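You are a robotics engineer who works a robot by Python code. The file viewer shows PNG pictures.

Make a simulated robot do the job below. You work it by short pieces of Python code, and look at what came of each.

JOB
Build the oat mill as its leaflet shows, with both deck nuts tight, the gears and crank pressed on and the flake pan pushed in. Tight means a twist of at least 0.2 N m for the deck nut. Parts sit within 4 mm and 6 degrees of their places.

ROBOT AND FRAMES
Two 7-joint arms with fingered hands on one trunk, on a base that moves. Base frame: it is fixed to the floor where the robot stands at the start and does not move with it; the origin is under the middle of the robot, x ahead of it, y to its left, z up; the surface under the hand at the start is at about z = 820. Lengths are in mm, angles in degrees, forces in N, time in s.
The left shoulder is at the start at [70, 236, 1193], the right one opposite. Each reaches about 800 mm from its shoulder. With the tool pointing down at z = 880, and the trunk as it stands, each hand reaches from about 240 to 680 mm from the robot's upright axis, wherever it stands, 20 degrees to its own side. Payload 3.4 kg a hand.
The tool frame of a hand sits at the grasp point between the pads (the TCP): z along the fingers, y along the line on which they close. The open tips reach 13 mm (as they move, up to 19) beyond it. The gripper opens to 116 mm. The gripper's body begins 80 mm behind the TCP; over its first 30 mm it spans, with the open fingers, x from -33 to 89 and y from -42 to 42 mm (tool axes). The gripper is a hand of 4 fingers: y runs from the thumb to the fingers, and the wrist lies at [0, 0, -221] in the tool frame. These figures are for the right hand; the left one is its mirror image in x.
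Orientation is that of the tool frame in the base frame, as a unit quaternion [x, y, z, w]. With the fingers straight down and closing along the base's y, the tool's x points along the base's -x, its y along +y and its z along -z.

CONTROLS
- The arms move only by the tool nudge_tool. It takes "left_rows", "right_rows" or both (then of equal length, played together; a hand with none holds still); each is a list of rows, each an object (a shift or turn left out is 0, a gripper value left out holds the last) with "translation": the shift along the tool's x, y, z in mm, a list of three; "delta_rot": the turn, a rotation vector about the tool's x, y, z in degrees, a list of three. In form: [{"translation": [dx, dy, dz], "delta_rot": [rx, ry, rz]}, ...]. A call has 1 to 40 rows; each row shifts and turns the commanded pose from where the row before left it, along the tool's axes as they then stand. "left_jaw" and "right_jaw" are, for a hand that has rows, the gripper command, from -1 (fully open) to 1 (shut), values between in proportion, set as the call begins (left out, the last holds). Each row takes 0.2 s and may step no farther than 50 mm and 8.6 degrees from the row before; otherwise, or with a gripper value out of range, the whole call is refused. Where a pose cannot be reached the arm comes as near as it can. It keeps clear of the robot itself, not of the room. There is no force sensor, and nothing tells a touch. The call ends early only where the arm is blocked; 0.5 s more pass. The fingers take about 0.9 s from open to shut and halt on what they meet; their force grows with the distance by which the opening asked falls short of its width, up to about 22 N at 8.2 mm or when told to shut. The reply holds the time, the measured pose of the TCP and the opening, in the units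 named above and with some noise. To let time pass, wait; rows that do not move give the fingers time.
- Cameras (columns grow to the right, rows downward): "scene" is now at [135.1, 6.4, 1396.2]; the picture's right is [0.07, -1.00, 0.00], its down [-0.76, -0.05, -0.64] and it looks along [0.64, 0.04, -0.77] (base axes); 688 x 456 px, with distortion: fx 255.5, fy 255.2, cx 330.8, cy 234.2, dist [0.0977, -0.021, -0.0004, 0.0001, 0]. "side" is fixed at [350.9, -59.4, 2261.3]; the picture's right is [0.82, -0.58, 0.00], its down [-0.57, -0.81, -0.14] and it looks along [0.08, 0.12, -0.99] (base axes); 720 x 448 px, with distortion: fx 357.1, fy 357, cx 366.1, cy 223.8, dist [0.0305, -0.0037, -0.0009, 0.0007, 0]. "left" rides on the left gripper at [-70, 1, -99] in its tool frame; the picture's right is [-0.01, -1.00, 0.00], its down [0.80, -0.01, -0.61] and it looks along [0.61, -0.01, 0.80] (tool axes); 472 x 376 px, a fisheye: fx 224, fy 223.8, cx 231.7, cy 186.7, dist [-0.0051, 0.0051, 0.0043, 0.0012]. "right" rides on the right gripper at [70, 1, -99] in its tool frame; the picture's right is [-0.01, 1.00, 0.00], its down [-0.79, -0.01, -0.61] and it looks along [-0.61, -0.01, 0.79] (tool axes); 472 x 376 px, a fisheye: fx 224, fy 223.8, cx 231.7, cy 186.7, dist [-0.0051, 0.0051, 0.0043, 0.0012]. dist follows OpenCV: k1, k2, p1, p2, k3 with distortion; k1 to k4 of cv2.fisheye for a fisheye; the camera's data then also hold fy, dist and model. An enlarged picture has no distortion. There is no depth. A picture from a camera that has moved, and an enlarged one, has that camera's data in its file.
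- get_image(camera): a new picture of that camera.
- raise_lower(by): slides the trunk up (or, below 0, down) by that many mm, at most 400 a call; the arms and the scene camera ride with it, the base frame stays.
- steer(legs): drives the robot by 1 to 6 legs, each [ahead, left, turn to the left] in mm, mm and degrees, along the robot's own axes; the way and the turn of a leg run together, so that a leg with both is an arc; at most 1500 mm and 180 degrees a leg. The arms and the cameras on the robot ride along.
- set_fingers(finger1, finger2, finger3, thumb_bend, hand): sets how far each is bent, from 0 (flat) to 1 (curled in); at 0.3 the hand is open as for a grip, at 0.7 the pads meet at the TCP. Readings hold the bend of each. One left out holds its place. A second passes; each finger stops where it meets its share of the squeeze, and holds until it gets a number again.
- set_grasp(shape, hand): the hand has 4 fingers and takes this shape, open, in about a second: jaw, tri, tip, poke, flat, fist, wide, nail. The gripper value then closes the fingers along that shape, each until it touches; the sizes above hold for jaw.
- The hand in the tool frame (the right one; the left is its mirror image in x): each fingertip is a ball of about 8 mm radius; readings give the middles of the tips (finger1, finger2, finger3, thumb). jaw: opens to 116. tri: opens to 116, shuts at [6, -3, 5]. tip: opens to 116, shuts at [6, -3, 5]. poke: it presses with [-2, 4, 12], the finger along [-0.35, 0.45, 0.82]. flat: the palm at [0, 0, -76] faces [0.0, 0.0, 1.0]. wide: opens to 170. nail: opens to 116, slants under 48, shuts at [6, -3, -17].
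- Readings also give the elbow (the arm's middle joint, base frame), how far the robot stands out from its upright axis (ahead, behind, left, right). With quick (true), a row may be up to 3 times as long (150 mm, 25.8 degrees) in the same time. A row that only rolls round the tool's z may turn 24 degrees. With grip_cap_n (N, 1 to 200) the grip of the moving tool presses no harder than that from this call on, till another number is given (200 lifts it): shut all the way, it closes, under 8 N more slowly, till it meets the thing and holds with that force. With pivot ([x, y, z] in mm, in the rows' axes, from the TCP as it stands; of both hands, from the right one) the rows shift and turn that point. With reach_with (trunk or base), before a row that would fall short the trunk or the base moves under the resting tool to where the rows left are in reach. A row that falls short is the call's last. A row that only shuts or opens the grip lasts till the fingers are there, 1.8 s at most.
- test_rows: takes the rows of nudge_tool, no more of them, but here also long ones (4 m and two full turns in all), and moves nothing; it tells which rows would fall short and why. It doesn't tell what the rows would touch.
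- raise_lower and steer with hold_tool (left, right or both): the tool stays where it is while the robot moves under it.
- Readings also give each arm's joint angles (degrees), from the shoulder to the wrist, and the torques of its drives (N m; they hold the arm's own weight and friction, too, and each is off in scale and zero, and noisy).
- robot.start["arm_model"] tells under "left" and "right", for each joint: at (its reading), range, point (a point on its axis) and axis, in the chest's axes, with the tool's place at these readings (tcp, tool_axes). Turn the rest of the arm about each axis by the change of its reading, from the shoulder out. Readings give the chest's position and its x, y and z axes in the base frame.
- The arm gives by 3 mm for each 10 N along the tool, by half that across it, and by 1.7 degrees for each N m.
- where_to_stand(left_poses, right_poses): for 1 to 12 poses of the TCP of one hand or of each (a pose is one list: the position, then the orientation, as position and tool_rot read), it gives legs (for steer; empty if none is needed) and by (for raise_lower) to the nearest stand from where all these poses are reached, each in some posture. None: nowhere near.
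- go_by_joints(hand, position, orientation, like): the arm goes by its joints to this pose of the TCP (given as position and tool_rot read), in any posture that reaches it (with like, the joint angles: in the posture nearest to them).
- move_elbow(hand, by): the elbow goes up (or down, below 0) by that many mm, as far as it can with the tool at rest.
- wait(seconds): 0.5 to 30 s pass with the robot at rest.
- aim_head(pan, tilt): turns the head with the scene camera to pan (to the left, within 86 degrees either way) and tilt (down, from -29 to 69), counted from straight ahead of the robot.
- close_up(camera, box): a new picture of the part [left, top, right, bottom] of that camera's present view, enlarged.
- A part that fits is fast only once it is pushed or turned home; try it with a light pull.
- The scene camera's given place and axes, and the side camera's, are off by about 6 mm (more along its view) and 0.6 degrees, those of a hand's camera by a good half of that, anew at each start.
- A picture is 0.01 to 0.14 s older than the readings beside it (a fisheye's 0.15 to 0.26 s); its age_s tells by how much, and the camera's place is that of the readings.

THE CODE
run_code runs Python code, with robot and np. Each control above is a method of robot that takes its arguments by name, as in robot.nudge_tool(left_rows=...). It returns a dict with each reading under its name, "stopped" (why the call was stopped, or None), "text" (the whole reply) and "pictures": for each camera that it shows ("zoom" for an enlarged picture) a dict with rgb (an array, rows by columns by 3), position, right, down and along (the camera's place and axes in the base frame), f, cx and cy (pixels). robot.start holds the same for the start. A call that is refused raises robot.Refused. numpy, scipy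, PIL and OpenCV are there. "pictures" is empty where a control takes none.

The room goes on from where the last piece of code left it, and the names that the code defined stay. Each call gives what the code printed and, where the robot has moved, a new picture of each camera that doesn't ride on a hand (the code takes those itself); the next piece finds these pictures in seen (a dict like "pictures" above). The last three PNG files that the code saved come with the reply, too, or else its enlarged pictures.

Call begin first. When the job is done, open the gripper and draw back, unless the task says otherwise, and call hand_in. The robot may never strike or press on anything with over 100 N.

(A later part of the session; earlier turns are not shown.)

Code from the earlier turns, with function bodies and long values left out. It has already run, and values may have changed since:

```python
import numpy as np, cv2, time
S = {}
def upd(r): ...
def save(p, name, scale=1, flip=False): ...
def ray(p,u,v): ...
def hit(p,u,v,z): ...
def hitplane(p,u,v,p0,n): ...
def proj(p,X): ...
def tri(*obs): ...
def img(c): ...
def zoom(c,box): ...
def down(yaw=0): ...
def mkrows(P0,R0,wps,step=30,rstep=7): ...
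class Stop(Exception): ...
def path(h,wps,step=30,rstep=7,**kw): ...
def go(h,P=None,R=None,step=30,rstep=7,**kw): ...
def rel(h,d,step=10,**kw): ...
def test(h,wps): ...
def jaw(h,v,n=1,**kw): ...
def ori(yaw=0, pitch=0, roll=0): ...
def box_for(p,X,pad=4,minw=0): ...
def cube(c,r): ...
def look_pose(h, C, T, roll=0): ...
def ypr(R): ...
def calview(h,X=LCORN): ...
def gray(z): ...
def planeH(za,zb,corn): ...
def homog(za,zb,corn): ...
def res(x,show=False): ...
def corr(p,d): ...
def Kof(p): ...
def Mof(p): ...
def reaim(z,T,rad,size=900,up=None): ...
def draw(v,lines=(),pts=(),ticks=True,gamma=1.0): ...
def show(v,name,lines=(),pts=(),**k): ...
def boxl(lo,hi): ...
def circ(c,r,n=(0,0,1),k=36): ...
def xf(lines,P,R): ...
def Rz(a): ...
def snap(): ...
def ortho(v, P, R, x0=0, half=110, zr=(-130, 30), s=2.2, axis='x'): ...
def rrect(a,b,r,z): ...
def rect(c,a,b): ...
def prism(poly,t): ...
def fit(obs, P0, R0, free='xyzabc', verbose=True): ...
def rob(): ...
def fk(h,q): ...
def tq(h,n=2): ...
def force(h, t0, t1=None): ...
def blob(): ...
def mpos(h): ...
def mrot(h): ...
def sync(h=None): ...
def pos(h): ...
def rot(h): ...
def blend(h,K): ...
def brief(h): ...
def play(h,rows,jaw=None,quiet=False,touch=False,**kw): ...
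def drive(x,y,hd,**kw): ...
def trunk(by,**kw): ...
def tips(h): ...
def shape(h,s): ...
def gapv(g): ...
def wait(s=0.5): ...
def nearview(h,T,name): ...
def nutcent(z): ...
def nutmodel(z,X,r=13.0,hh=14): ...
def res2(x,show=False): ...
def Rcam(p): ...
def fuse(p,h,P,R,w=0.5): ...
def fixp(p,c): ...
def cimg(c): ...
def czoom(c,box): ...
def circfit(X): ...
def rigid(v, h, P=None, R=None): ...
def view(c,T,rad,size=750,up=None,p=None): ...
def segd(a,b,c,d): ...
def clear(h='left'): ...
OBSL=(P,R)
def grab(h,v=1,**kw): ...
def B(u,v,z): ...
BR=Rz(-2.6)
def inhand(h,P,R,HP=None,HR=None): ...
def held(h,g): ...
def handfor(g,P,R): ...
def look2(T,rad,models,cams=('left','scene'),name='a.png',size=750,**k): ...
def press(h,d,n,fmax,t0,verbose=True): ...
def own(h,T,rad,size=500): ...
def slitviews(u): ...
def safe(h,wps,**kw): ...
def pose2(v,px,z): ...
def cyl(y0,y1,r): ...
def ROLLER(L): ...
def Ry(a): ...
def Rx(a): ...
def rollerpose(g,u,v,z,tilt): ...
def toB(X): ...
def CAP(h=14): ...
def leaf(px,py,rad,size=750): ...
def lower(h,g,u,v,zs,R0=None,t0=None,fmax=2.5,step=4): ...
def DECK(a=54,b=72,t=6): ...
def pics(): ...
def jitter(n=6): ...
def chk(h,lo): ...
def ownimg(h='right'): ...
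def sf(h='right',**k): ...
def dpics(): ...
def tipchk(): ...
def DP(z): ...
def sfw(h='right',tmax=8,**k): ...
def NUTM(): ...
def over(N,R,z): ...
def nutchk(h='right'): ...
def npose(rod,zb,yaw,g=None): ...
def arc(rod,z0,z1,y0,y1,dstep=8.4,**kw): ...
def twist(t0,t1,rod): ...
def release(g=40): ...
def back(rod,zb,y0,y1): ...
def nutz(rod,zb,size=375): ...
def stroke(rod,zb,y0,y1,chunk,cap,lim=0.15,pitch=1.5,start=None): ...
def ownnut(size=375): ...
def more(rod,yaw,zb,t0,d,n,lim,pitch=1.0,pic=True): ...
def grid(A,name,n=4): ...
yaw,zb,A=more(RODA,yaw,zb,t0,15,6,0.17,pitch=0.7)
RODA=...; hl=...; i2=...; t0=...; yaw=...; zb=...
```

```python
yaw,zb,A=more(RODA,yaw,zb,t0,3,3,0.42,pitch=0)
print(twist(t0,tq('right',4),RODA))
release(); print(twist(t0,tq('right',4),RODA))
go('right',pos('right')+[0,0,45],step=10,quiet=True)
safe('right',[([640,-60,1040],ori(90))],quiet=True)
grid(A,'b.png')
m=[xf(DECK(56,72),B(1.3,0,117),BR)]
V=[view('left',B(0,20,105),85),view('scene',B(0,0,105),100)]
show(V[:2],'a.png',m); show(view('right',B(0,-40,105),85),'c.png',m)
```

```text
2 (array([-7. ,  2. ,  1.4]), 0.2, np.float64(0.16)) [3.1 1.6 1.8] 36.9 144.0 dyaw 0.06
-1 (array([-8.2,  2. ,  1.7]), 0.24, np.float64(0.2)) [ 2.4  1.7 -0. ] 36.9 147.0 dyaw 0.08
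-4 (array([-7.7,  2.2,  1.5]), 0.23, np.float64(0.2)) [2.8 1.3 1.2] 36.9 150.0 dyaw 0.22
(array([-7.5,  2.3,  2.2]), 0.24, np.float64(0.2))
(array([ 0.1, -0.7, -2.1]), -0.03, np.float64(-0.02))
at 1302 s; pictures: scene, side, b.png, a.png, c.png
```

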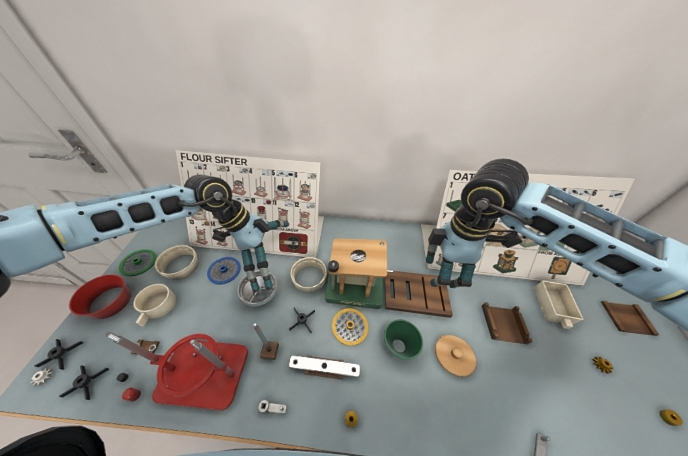

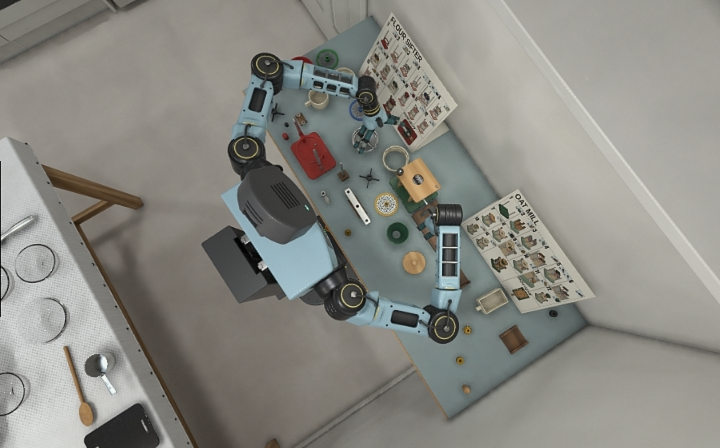

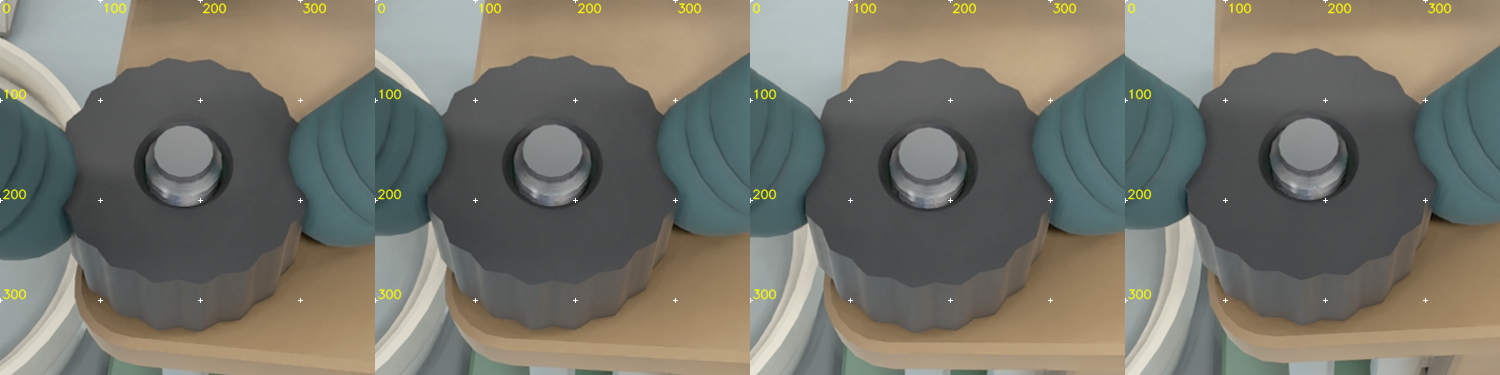

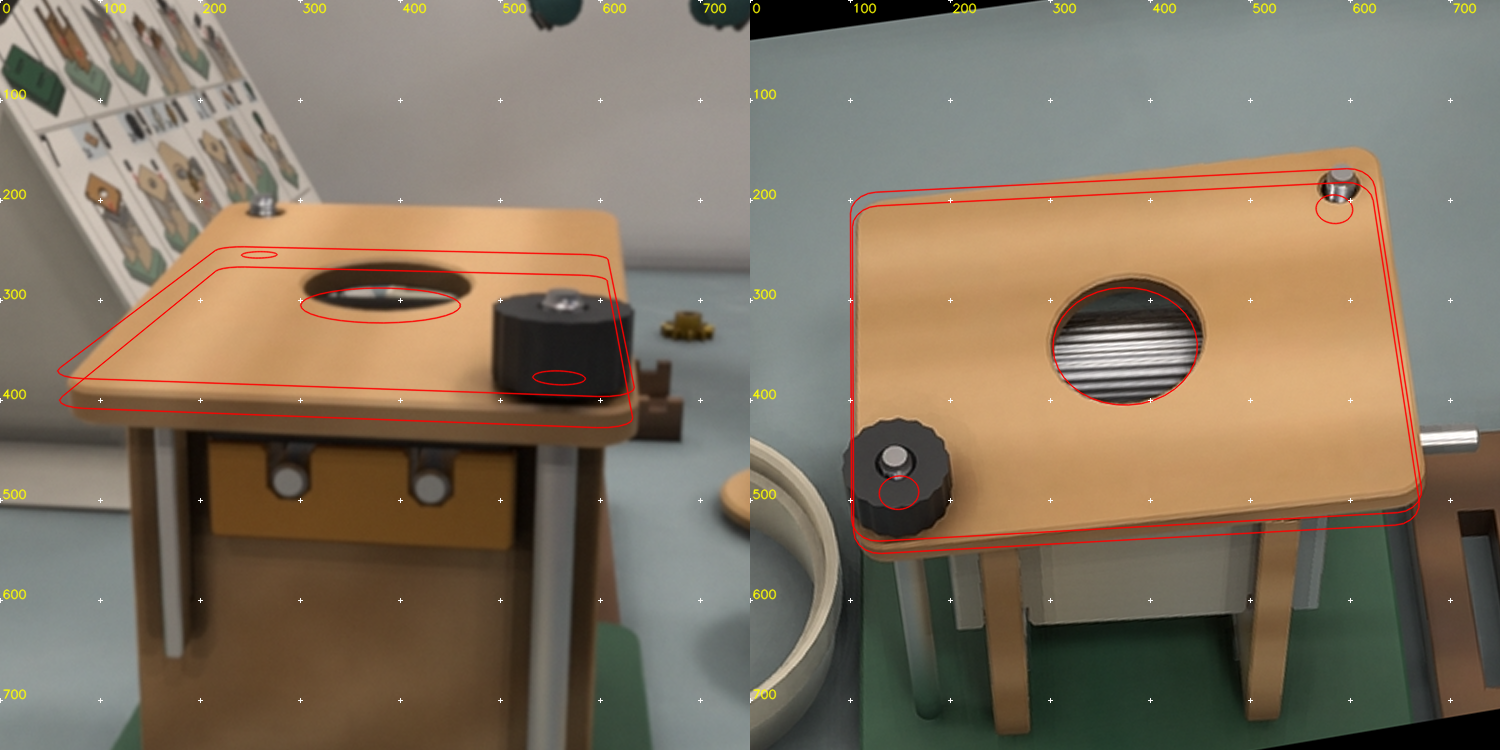

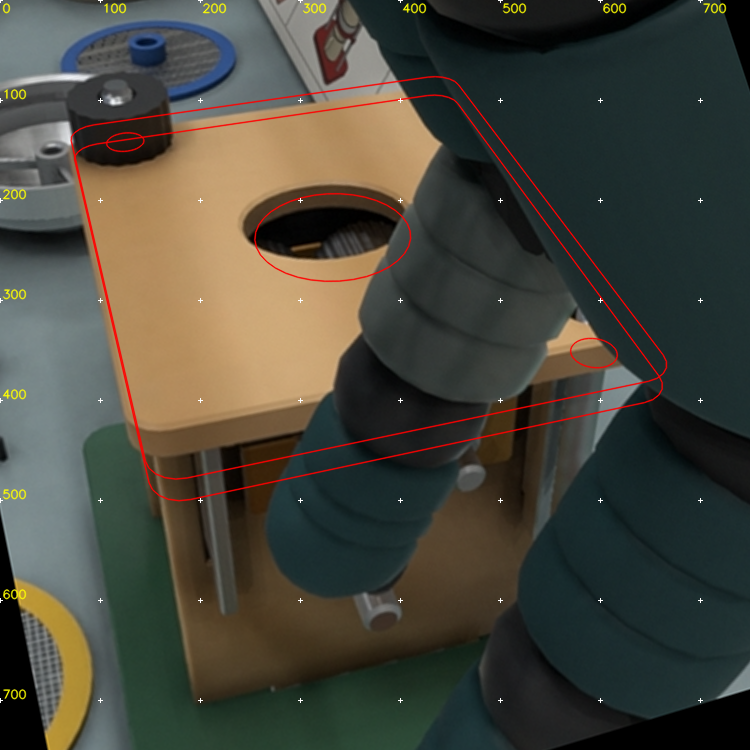

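```python
RODA=B(-41.0,59.8,0)
safe('right',[([640,60,1040],ori(30)),npose(RODA,150,-5),npose(RODA,116.3,-5)],step=15,quiet=True); wait(0.5)
t0=tq('right',2); i0=ownnut()
grab('right',grip_cap_n=200); yaw=-5; zb=116.3
for d in (10,20,90,100,90):
    arc(RODA,zb,zb+1.5*d/360,yaw,yaw+d); yaw+=d; zb+=1.5*d/360
    print(round(yaw),twist(t0,tq('right',1),RODA),mpos('right')-pos('right'),nutchk())
release(); i1=nutz(RODA,zb)
go('right',pos('right')+[0,0,45],step=10,quiet=True)
safe('right',[([640,-60,1040],ori(180))],quiet=True)
m=[xf(DECK(56,72),B(1.3,0,117),BR)]
V=[view('left',B(0,20,105),85),view('scene',B(0,0,105),100)]
show(V[:2],'a.png',m); save(np.hstack([i0,i1]),'b.png')
```

```text
gap 14.9 [[19.3, 16.4, 3.8], [-19.8, 5.1, 4.0], [-18.9, -4.8, 4.3], [18.7, -20.3, 4.6]] meas-p [ 0.8  0.6 -0.4]
5 (array([ 1.3, -1.5, -0.8]), -0.07, np.float64(-0.04)) [0.1 0.7 0.8] 36.2
25 (array([ 0.3, -1.4, -1.5]), -0.03, np.float64(-0.0)) [-0.5  0.2 -0.6] 36.2
115 (array([ 0.7,  2.9, -2.1]), -0.04, np.float64(-0.0)) [-0.1 -0.5 -0.4] 37.0
215 (array([-2.5,  0.6, -0.5]), -0.1, np.float64(-0.06)) [ 2.4  0.6 -1.3] 37.0
305 (array([-2.6, -3.1, -0.4]), -0.06, np.float64(0.01)) [-0.5  1.8 -0.8] 37.1
at 1333 s; pictures: scene, side, a.png, b.png
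```

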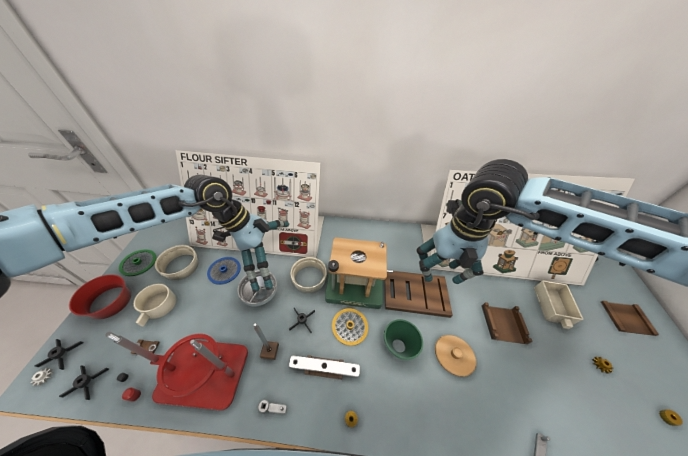

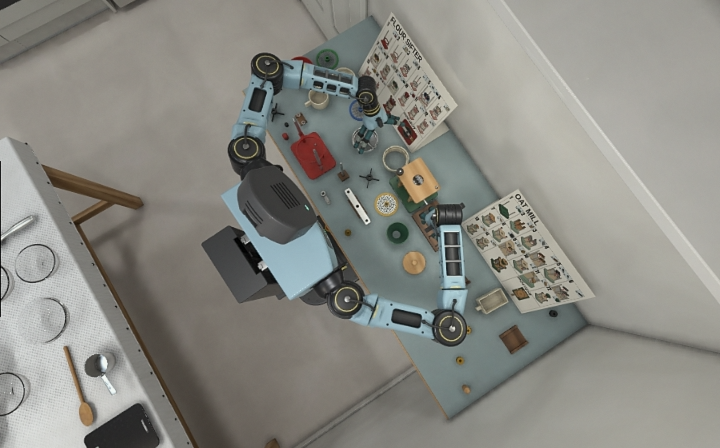

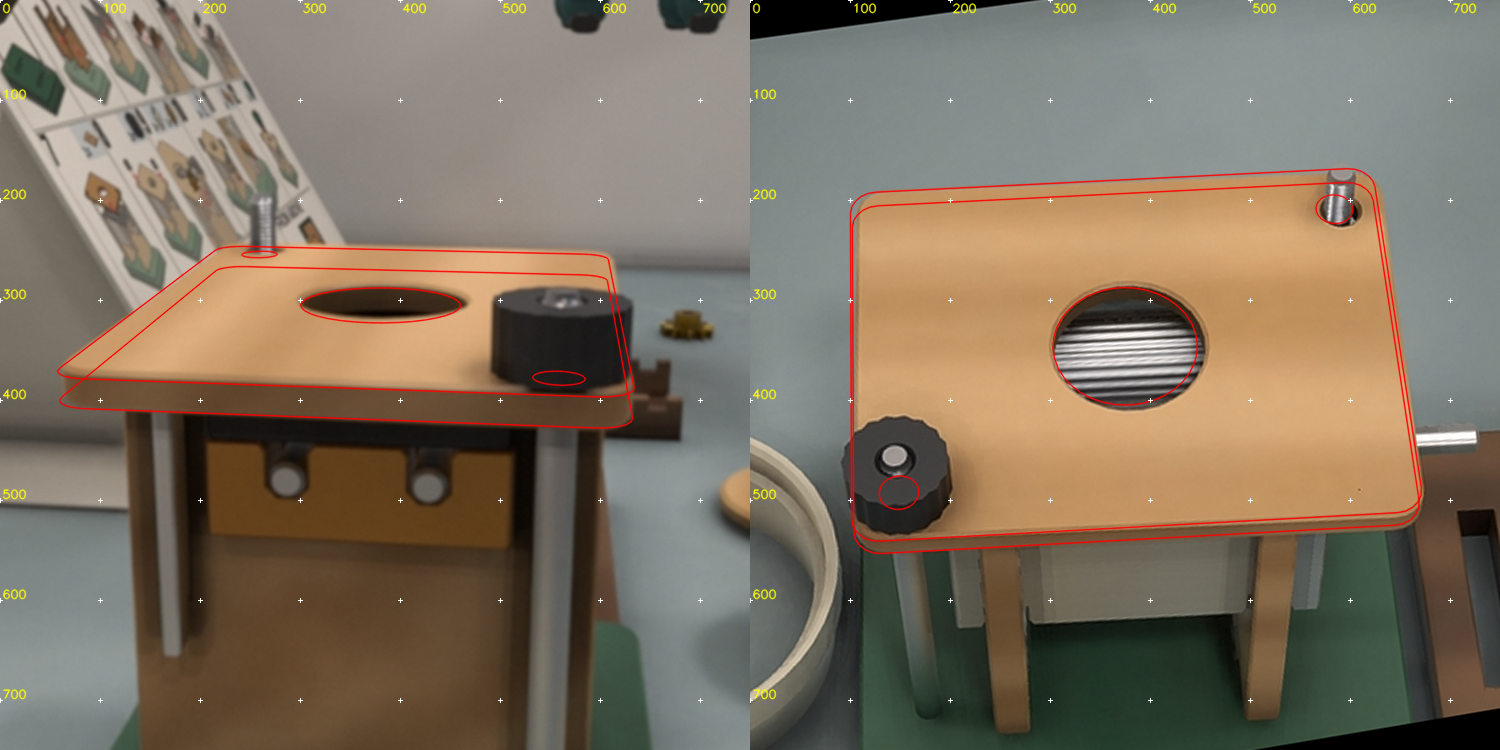

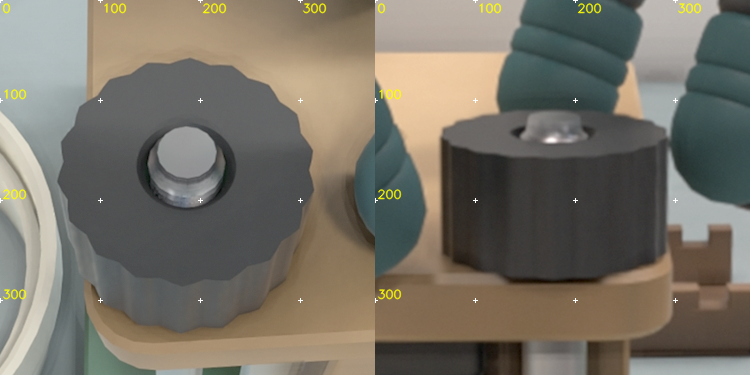

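```python
def parkleft(): safe('left',[(np.array([pos('left')[0],min(pos('left')[1],300),1080]),OBSL[1]),([610,290,1130],OBSL[1])],quiet=True)
parkleft(); clear()
safe('right',[([560,-120,1040],ori(30))],quiet=True)
drive(310,-27,0)
upd(robot.aim_head(pan=-40,tilt=45))
safe('right',[([600,-480,1000],ori(0,-25))]); print(S['stands out'])
v=view('scene',[850,-600,930],210,size=900); w=view('right',[860,-600,850],130,size=900)
show(v,'a.png'); show(w,'b.png')
```

```text
robot [310.6 -30.9   0.1] None out [517.0, 263.0, 535.0, 561.0]
right p=[ 670.2 -296.8 1041.2] meas-p=[0. 0. 0.] ypr=[30.1  0.1  0.3] dR=[0. 0. 0.] gap=41.1 j=[74, 77, -83, 130, -98, 86, 113] elbow=[466, -522, 1285]
left p=[ 718.8  113.9 1131.4] meas-p=[0. 0. 0.] ypr=[89.  25.   0.3] dR=[0. 0. 0.] gap=168.8 j=[88, 64, -84, 119, -73, 74, 53] elbow=[524, 442, 1307]
right p=[ 600.3 -480.2  999.5] meas-p=[ 0.1 -0.  -0.1] ypr=[  0.1 -24.9  -0. ] dR=[-0.  0.  0.] gap=41.1 j=[68, 127, -102, 135, -110, 36, 106] elbow=[248, -503, 1358]
[518.0, 263.0, 533.0, 536.0]
at 1346 s; pictures: scene, side, a.png, b.png
```

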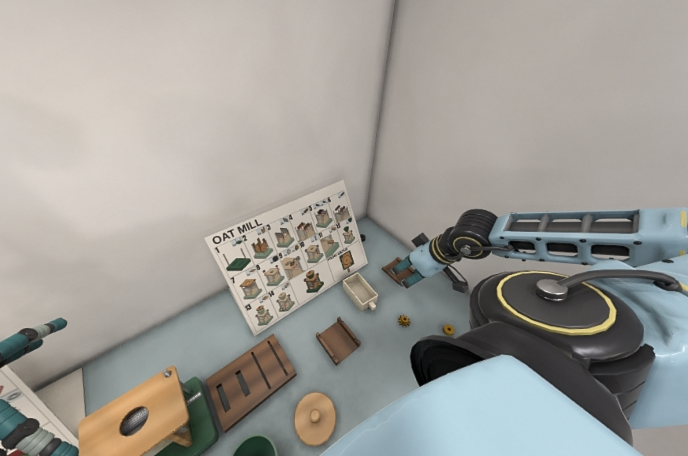

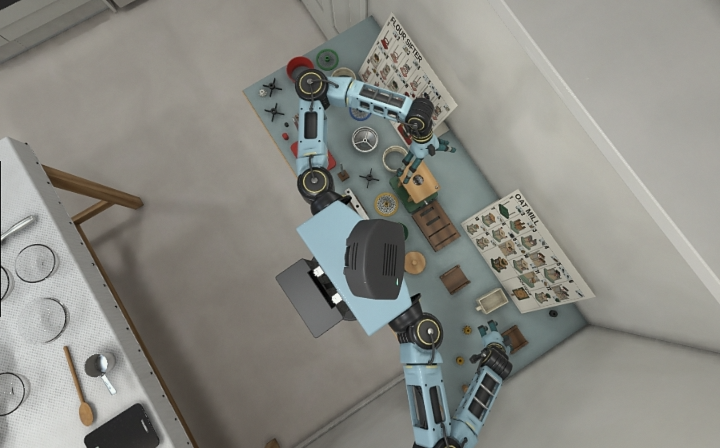

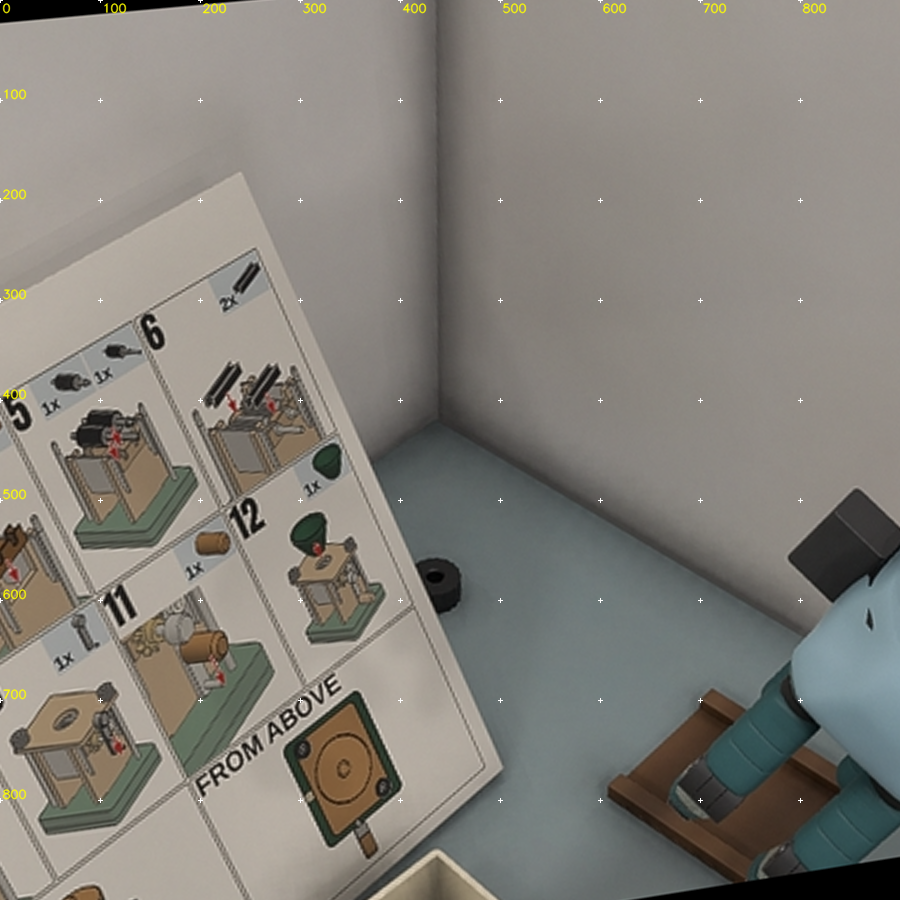

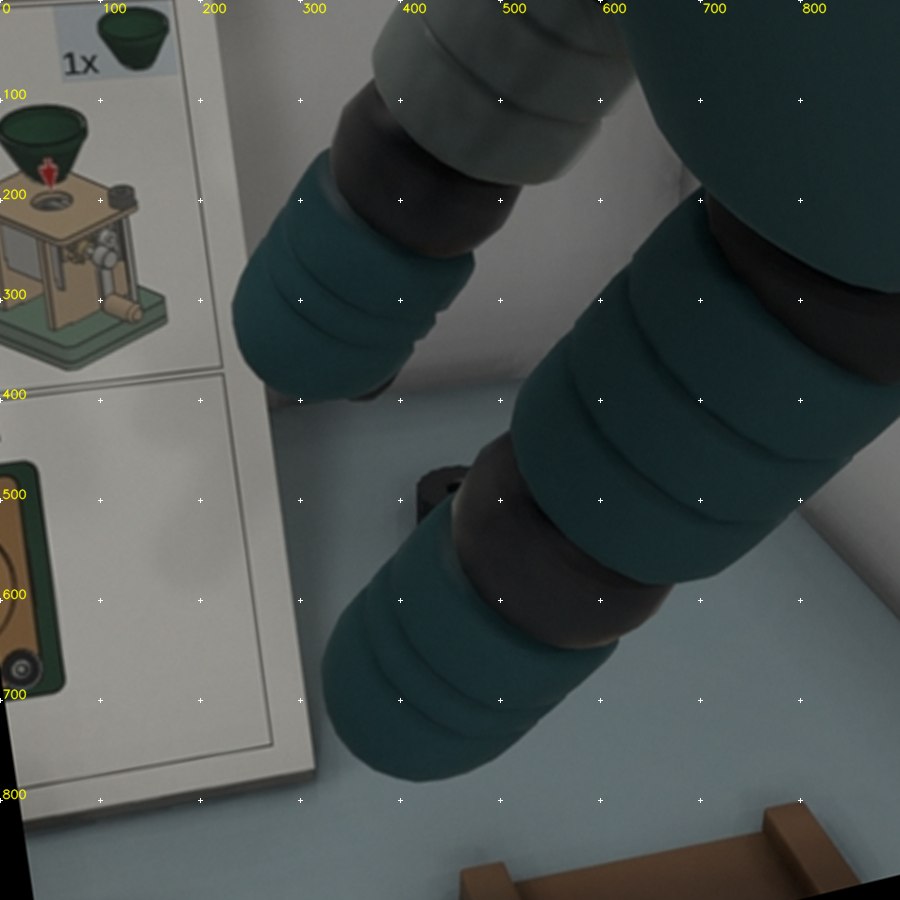

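```python
print('nut',hit(v,436,577,834.5),'corner',hit(v,440,420,820),'leaf bottom',tri((v,502,770),(w,315,770)))
vL=v
Rn=ori(0,-25)
safe('right',[([690,-590,960],Rn),([760,-606,925],Rn)],step=20); print(S['stands out'],rob()); wait(0.5)
w=view('right',[866,-600,860],120,size=900); show(w,'b.png')
sd=view('side',[860,-590,900],160,size=800); show(sd,'a.png')
```

```text
nut [ 863.  -604.6  834.5] corner [ 950.9 -712.5  820. ] leaf bottom (array([ 765.3, -535.8,  824.6]), [0.4, 0.4])
right p=[ 761.  -605.7  924.8] meas-p=[ 0.5  0.2 -0.1] ypr=[  0.1 -24.9  -0. ] dR=[-0.   0.1  0. ] gap=41.1 j=[69, 87, -101, 79, -77, 33, 75] elbow=[415, -534, 1288]
[518.0, 263.0, 533.0, 642.0] [310.6 -30.9   0.1]
at 1350 s; pictures: scene, side, b.png, a.png
```

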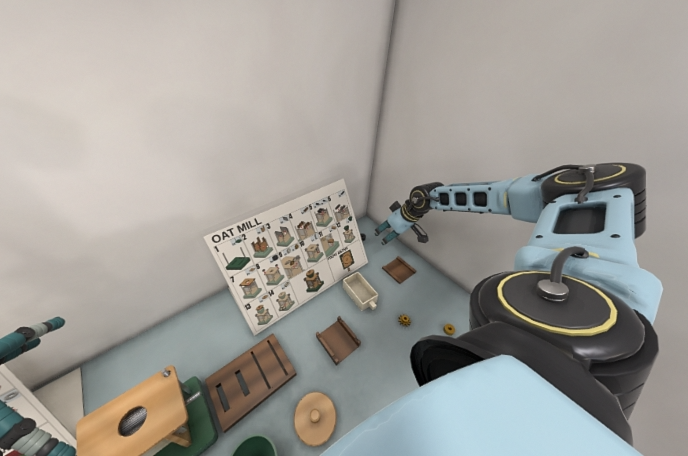

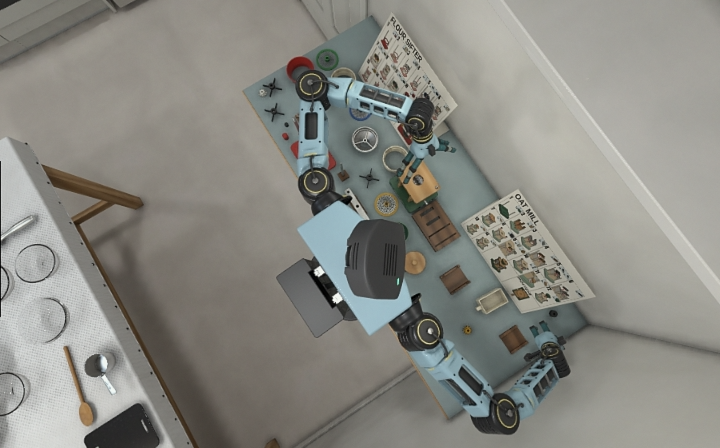

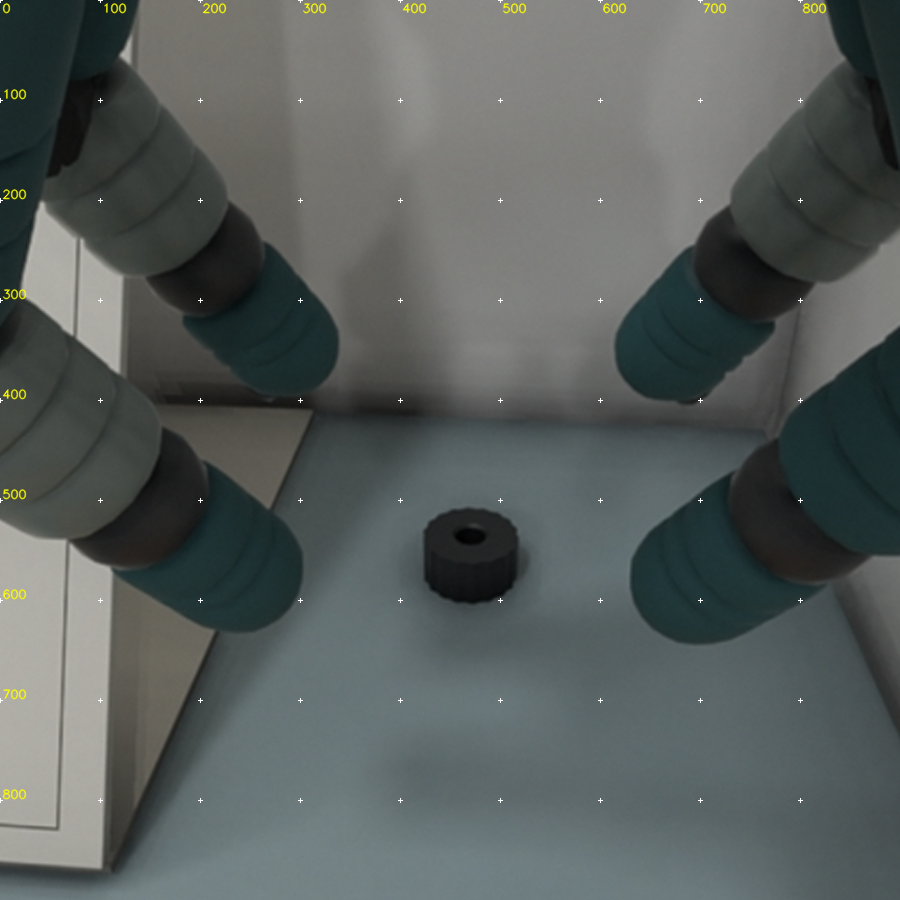

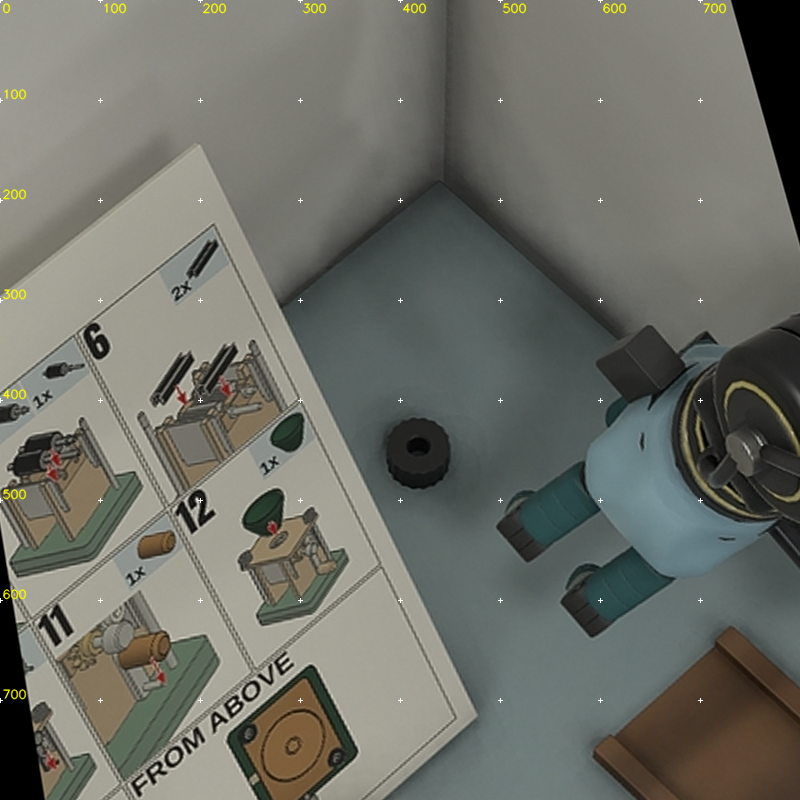

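```python
print(hit(w,470,535,834.5),tri((w,470,535),(sd,419,447)),'leaf top',tri((vL,241,173),(sd,198,145)))
N2=hit(w,470,535,834.5); N2[2]=820
def over2(N,R,h): return np.array([N[0],N[1],820+h])-R.apply([19,0,5])   # h: height of the active fingertips' centres
safe('right',[([790,-615,900],Rn),(over2(N2,Rn,45)+[-8,-8,0],Rn),(over2(N2,Rn,32),Rn)],step=12,jaw=gapv(39)); print(S['stands out'],rob()); wait(0.5)
w=view('right',N2+[0,0,12],40); sd=view('side',N2+[-20,0,50],110)
show([w,sd],'a.png',[xf(NUTM(),N2,Rz(0))],gamma=0.7); print(tips('right'))
```

```text
[ 862.9 -605.7  834.5] (array([ 863.8, -605.5,  833.7]), [0.2, 0.2]) leaf top (array([ 915.2, -543.1, 1084.1]), [0.2, 0.2])
right p=[ 879.2 -605.3  865. ] meas-p=[1.1 0.3 0.4] ypr=[ -0.  -25.1   0. ] dR=[-0.  -0.1  0. ] gap=40.6 j=[60, 39, -92, 6, -49, 46, 40] elbow=[580, -417, 1188]
[600.0, 263.0, 534.0, 641.0] [310.6 -30.9   0.1]
[[ 864.9 -576.3  853.4]
 [ 899.1 -577.3  868.9]
 [ 899.  -633.1  870.2]
 [ 865.  -633.3  853.4]]
at 1354 s; pictures: scene, side, a.png
```

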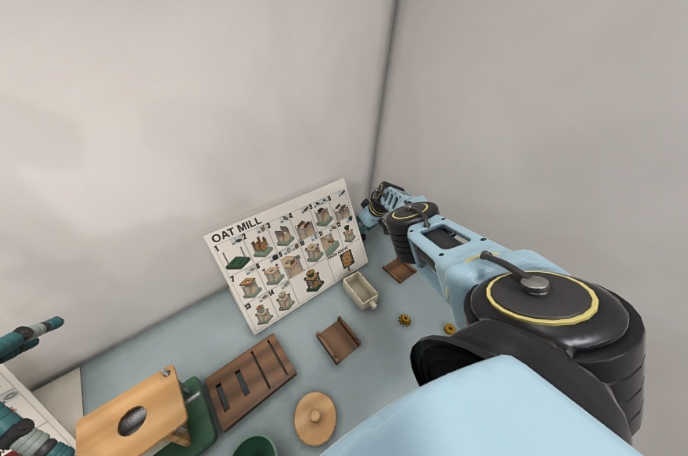

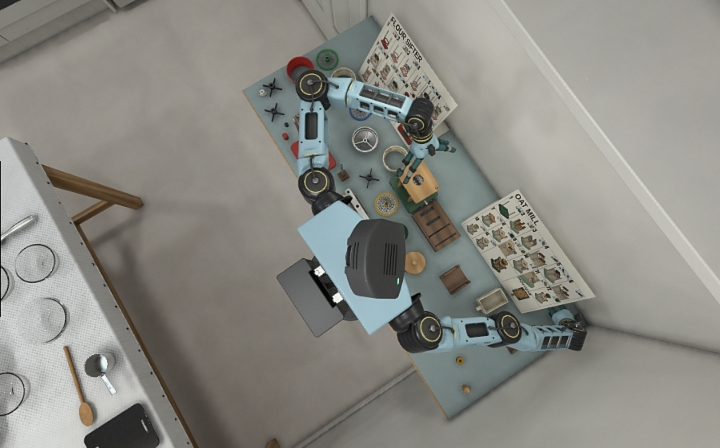

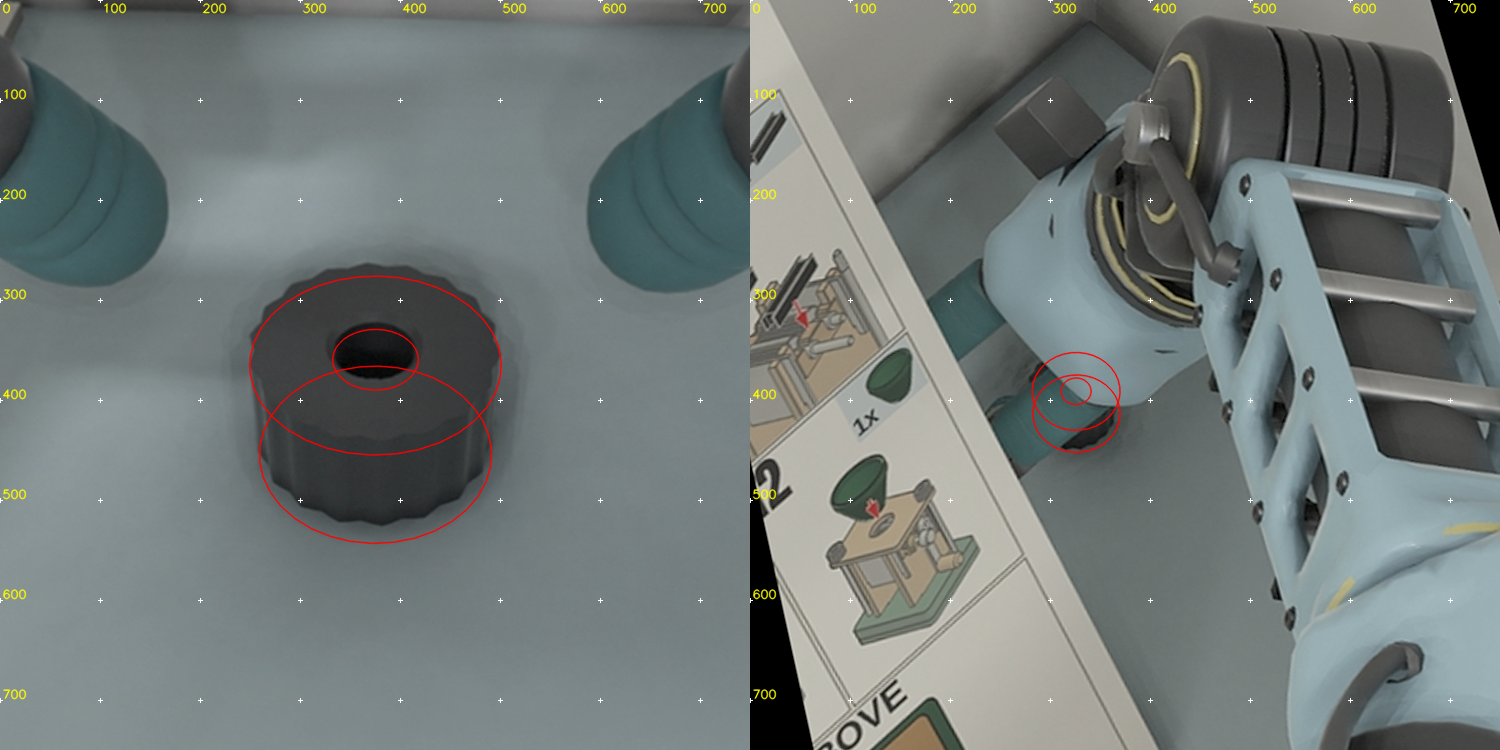

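```python
go('right',pos('right')+[-25,-5,25],step=12,quiet=True)
trunk(-60,hold_tool='right'); print(brief('right')); print(brief('left'), tips('left')[:,2].min())
N2=np.array([864.4,-605.6,820])
safe('right',[(over2(N2,Rn,32),Rn),(over2(N2,Rn,22),Rn)],step=10); t0=tq('right',1)
safe('right',[(over2(N2,Rn,11),Rn)],step=4); print(force('right',t0,tq('right',1)),tips('right'))
w=view('right',N2+[0,0,12],35); show(w,'a.png',[xf(NUTM(),N2,Rz(0))],pts=tips('right'),gamma=0.7)
```

```text
chest [310.5, -29.6, 1248.0] None
right p=[ 853.2 -610.5  890.2] meas-p=[0. 0. 0.] ypr=[ -0.1 -25.2  -0.1] dR=[0. 0. 0.] gap=40.6 j=[74, 70, -100, 57, -71, 42, 70] elbow=[494, -511, 1209]
left p=[ 719.1  113.4 1071.3] meas-p=[0. 0. 0.] ypr=[89.2 24.9  0.4] dR=[0. 0. 0.] gap=168.8 j=[88, 64, -83, 119, -73, 75, 53] elbow=[523, 444, 1245] 1075.111775903889
right p=[ 879.6 -606.   854. ] meas-p=[ 0.  -0.3 -0.3] ypr=[ -0.  -25.    0.1] dR=[ 0. -0.  0.] gap=40.6 j=[68, 58, -97, 39, -64, 42, 61] elbow=[532, -480, 1176]
right p=[ 879.5 -605.5  843.7] meas-p=[0.1 0.2 0.1] ypr=[ -0.  -25.1   0. ] dR=[ 0.1 -0.1  0. ] gap=40.6 j=[66, 56, -96, 36, -62, 41, 59] elbow=[539, -475, 1175]
(array([-0. ,  0.1,  0.6]), 0.06) [[ 864.2 -576.5  831.4]
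 [ 898.4 -577.5  847. ]
 [ 898.3 -633.3  848.1]
 [ 864.3 -633.5  831.4]]
at 1360 s; pictures: scene, side, a.png
```

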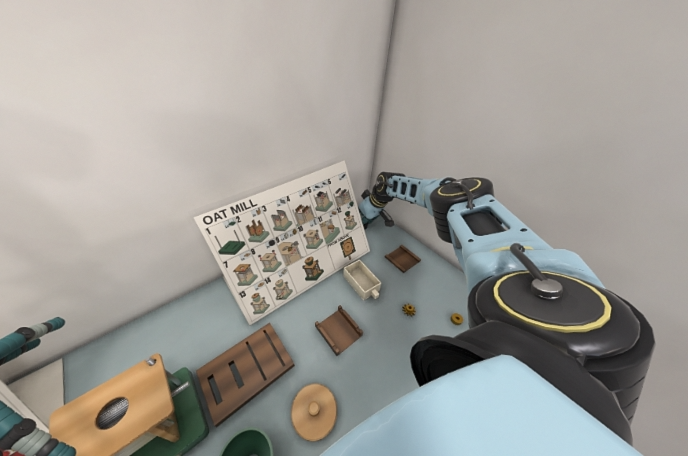

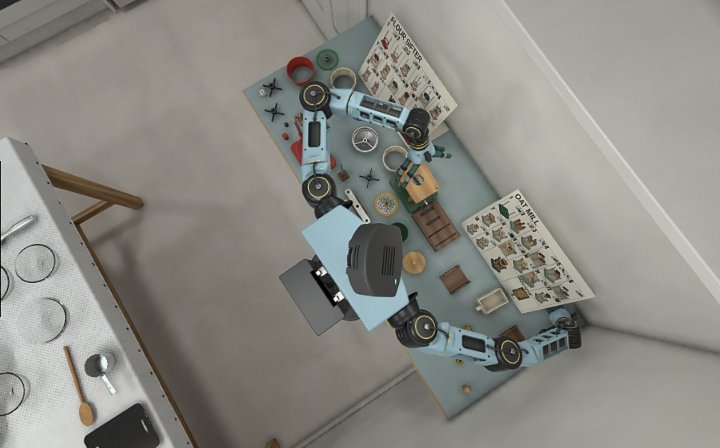

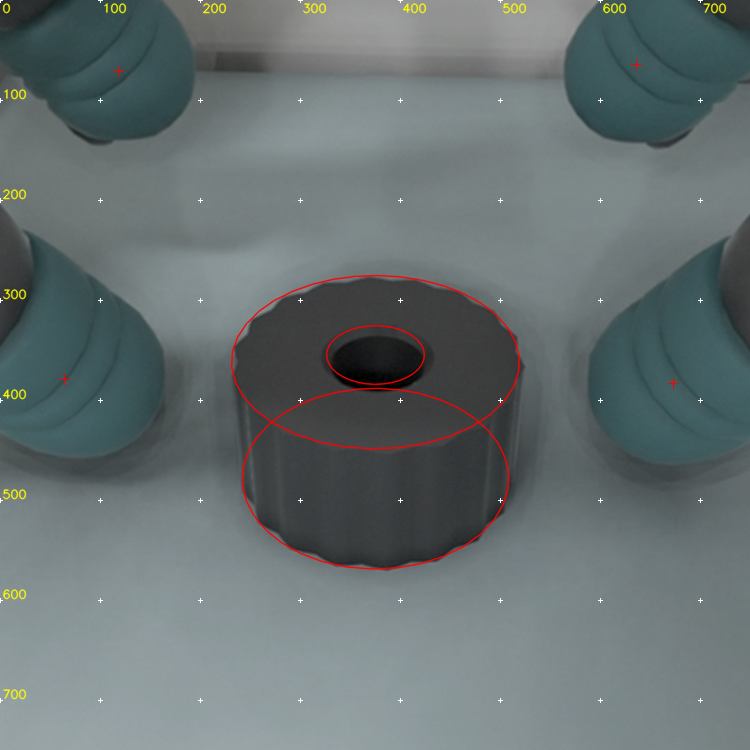

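```python
go('right',pos('right')+[0,-0.3,-0.8],touch=True,quiet=True)
grab('right',grip_cap_n=12); print(force('right',t0))
gN2=inhand('right',N2+[0,-0.3,0],Rz(0)); print(gN2[0])
w1=own('right',[19,0,5],30,500)
go('right',pos('right')+[0,0,16],step=4,quiet=True); print(nutchk())
w2=own('right',[19,0,5],30,500)
safe('right',[(pos('right')+[-20,-8,15],None),([780,-614,900],None),([700,-590,930],None)],step=15); print(nutchk())
w3=own('right',[19,0,5],30,500)
save(np.hstack([draw(x,[xf(NUTM(),*gN2)],gamma=0.6) for x in (w1,w2,w3)]),'a.png')
```

```text
gap 15.5 [[18.9, 19.1, 4.0], [-19.0, 4.9, 4.0], [-19.1, -6.2, 4.2], [19.0, -18.3, 4.5]] meas-p [0.1 0.8 0.6]
(array([ 0.4, -0.6, -0.7]), -0.04)
[23.4 -0.1 14.3]
37.2
right p=[ 699.5 -590.2  930.5] meas-p=[-0.4 -0.2  0.4] ypr=[ -0.1 -25.1   0. ] dR=[-0.  -0.  -0.1] gap=15.7 j=[77, 106, -100, 101, -87, 42, 83] elbow=[327, -532, 1251]
37.2
at 1368 s; pictures: scene, side, a.png
```

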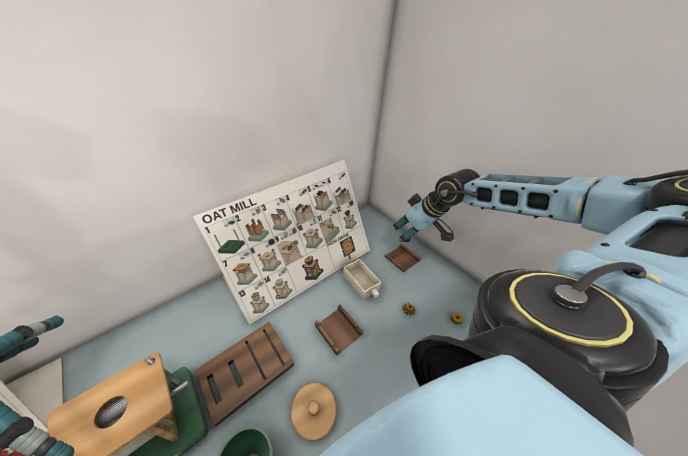

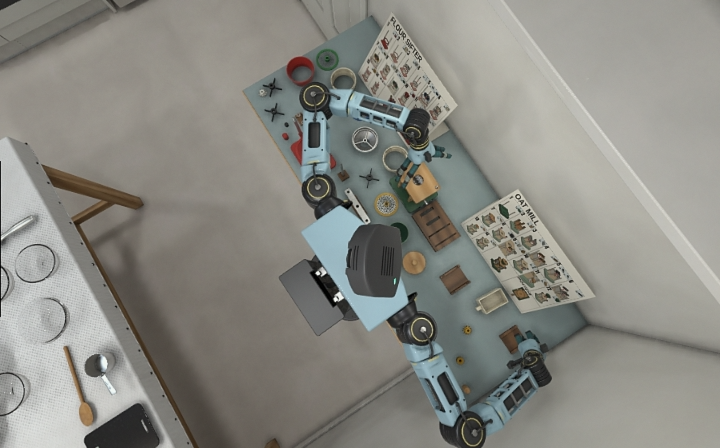

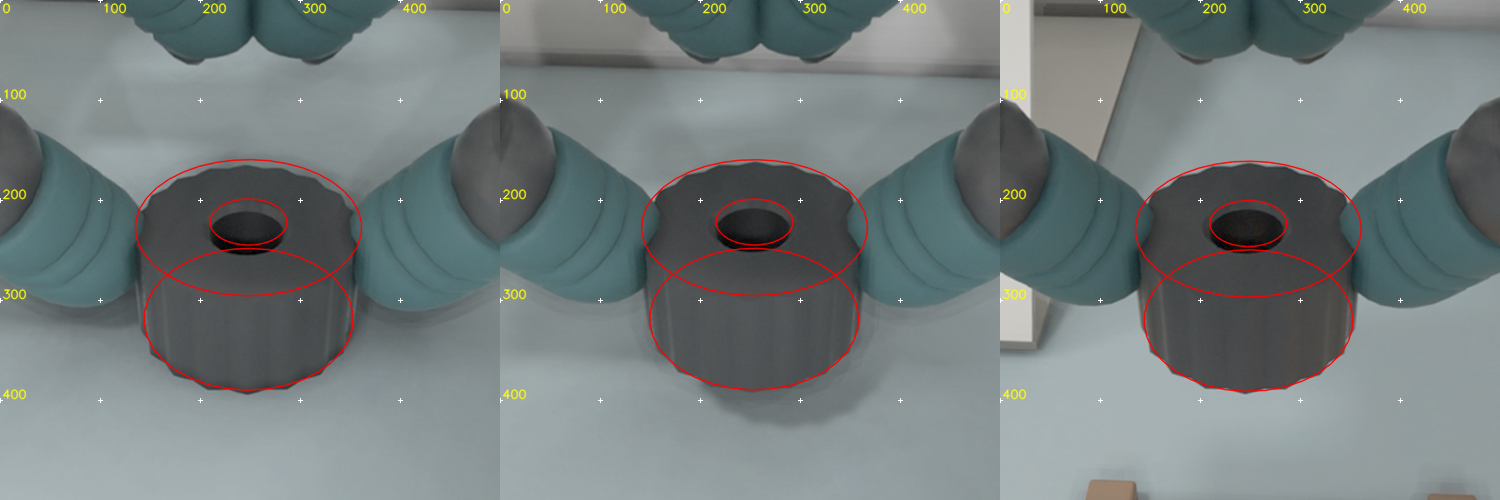

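```python
trunk(60); nutchk()
safe('right',[([660,-450,990],ori(30,-25)),([720,-280,1000],ori(87.4,-25))],step=20,quiet=True); nutchk()
drive(200,152,0); nutchk()
upd(robot.aim_head(pan=4,tilt=50))
safe('left',[([700,290,1080],OBSL[1]),(OBSL[0]+[25,10,12],OBSL[1])],quiet=True); clear()
RODB=B(42.6,-60.3,0)
def n2pose(z,d=(0,0,0)): return handfor(gN2,RODB+[0,0,z]+np.array(d),Rz(87.4))
safe('right',[([700,-60,1030],None),n2pose(160),n2pose(140)],step=15); print(nutchk()); wait(0.5)
m=[xf(NUTM(),*held('right',gN2)),[circ(RODB+[0,0,134.5],3),circ(RODB+[0,0,117],4)]]
T=RODB+[0,0,136]
V=[view('left',T,28),view('scene',T,28),view('right',T,28)]
show(V[:2],'a.png',m,gamma=0.7); show(V[2],'b.png',m,gamma=0.7)
```

```text
chest [311.3, -28.9, 1301.5] None
robot [199.3 153.1   0. ] None out [518.0, 263.0, 533.0, 563.0]
right p=[ 612.3  -97.4 1000.9] meas-p=[0. 0. 0.] ypr=[ 87.5 -25.1  -0. ] dR=[0. 0. 0.] gap=15.6 j=[78, 78, -96, 113, -77, 60, 30] elbow=[354, -342, 1284]
left p=[ 610.   297.4 1130.5] meas-p=[0. 0. 0.] ypr=[89.2 25.   0.5] dR=[0. 0. 0.] gap=168.8 j=[90, 64, -85, 119, -73, 74, 53] elbow=[411, 623, 1305]
right p=[ 752.2   63.1 1012.7] meas-p=[-0.1  0.1 -0. ] ypr=[ 87.4 -24.9   0. ] dR=[-0. -0.  0.] gap=15.7 j=[80, 35, -92, 77, -77, 64, 39] elbow=[506, -214, 1267]
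36.1
at 1385 s; pictures: scene, side, a.png, b.png
```

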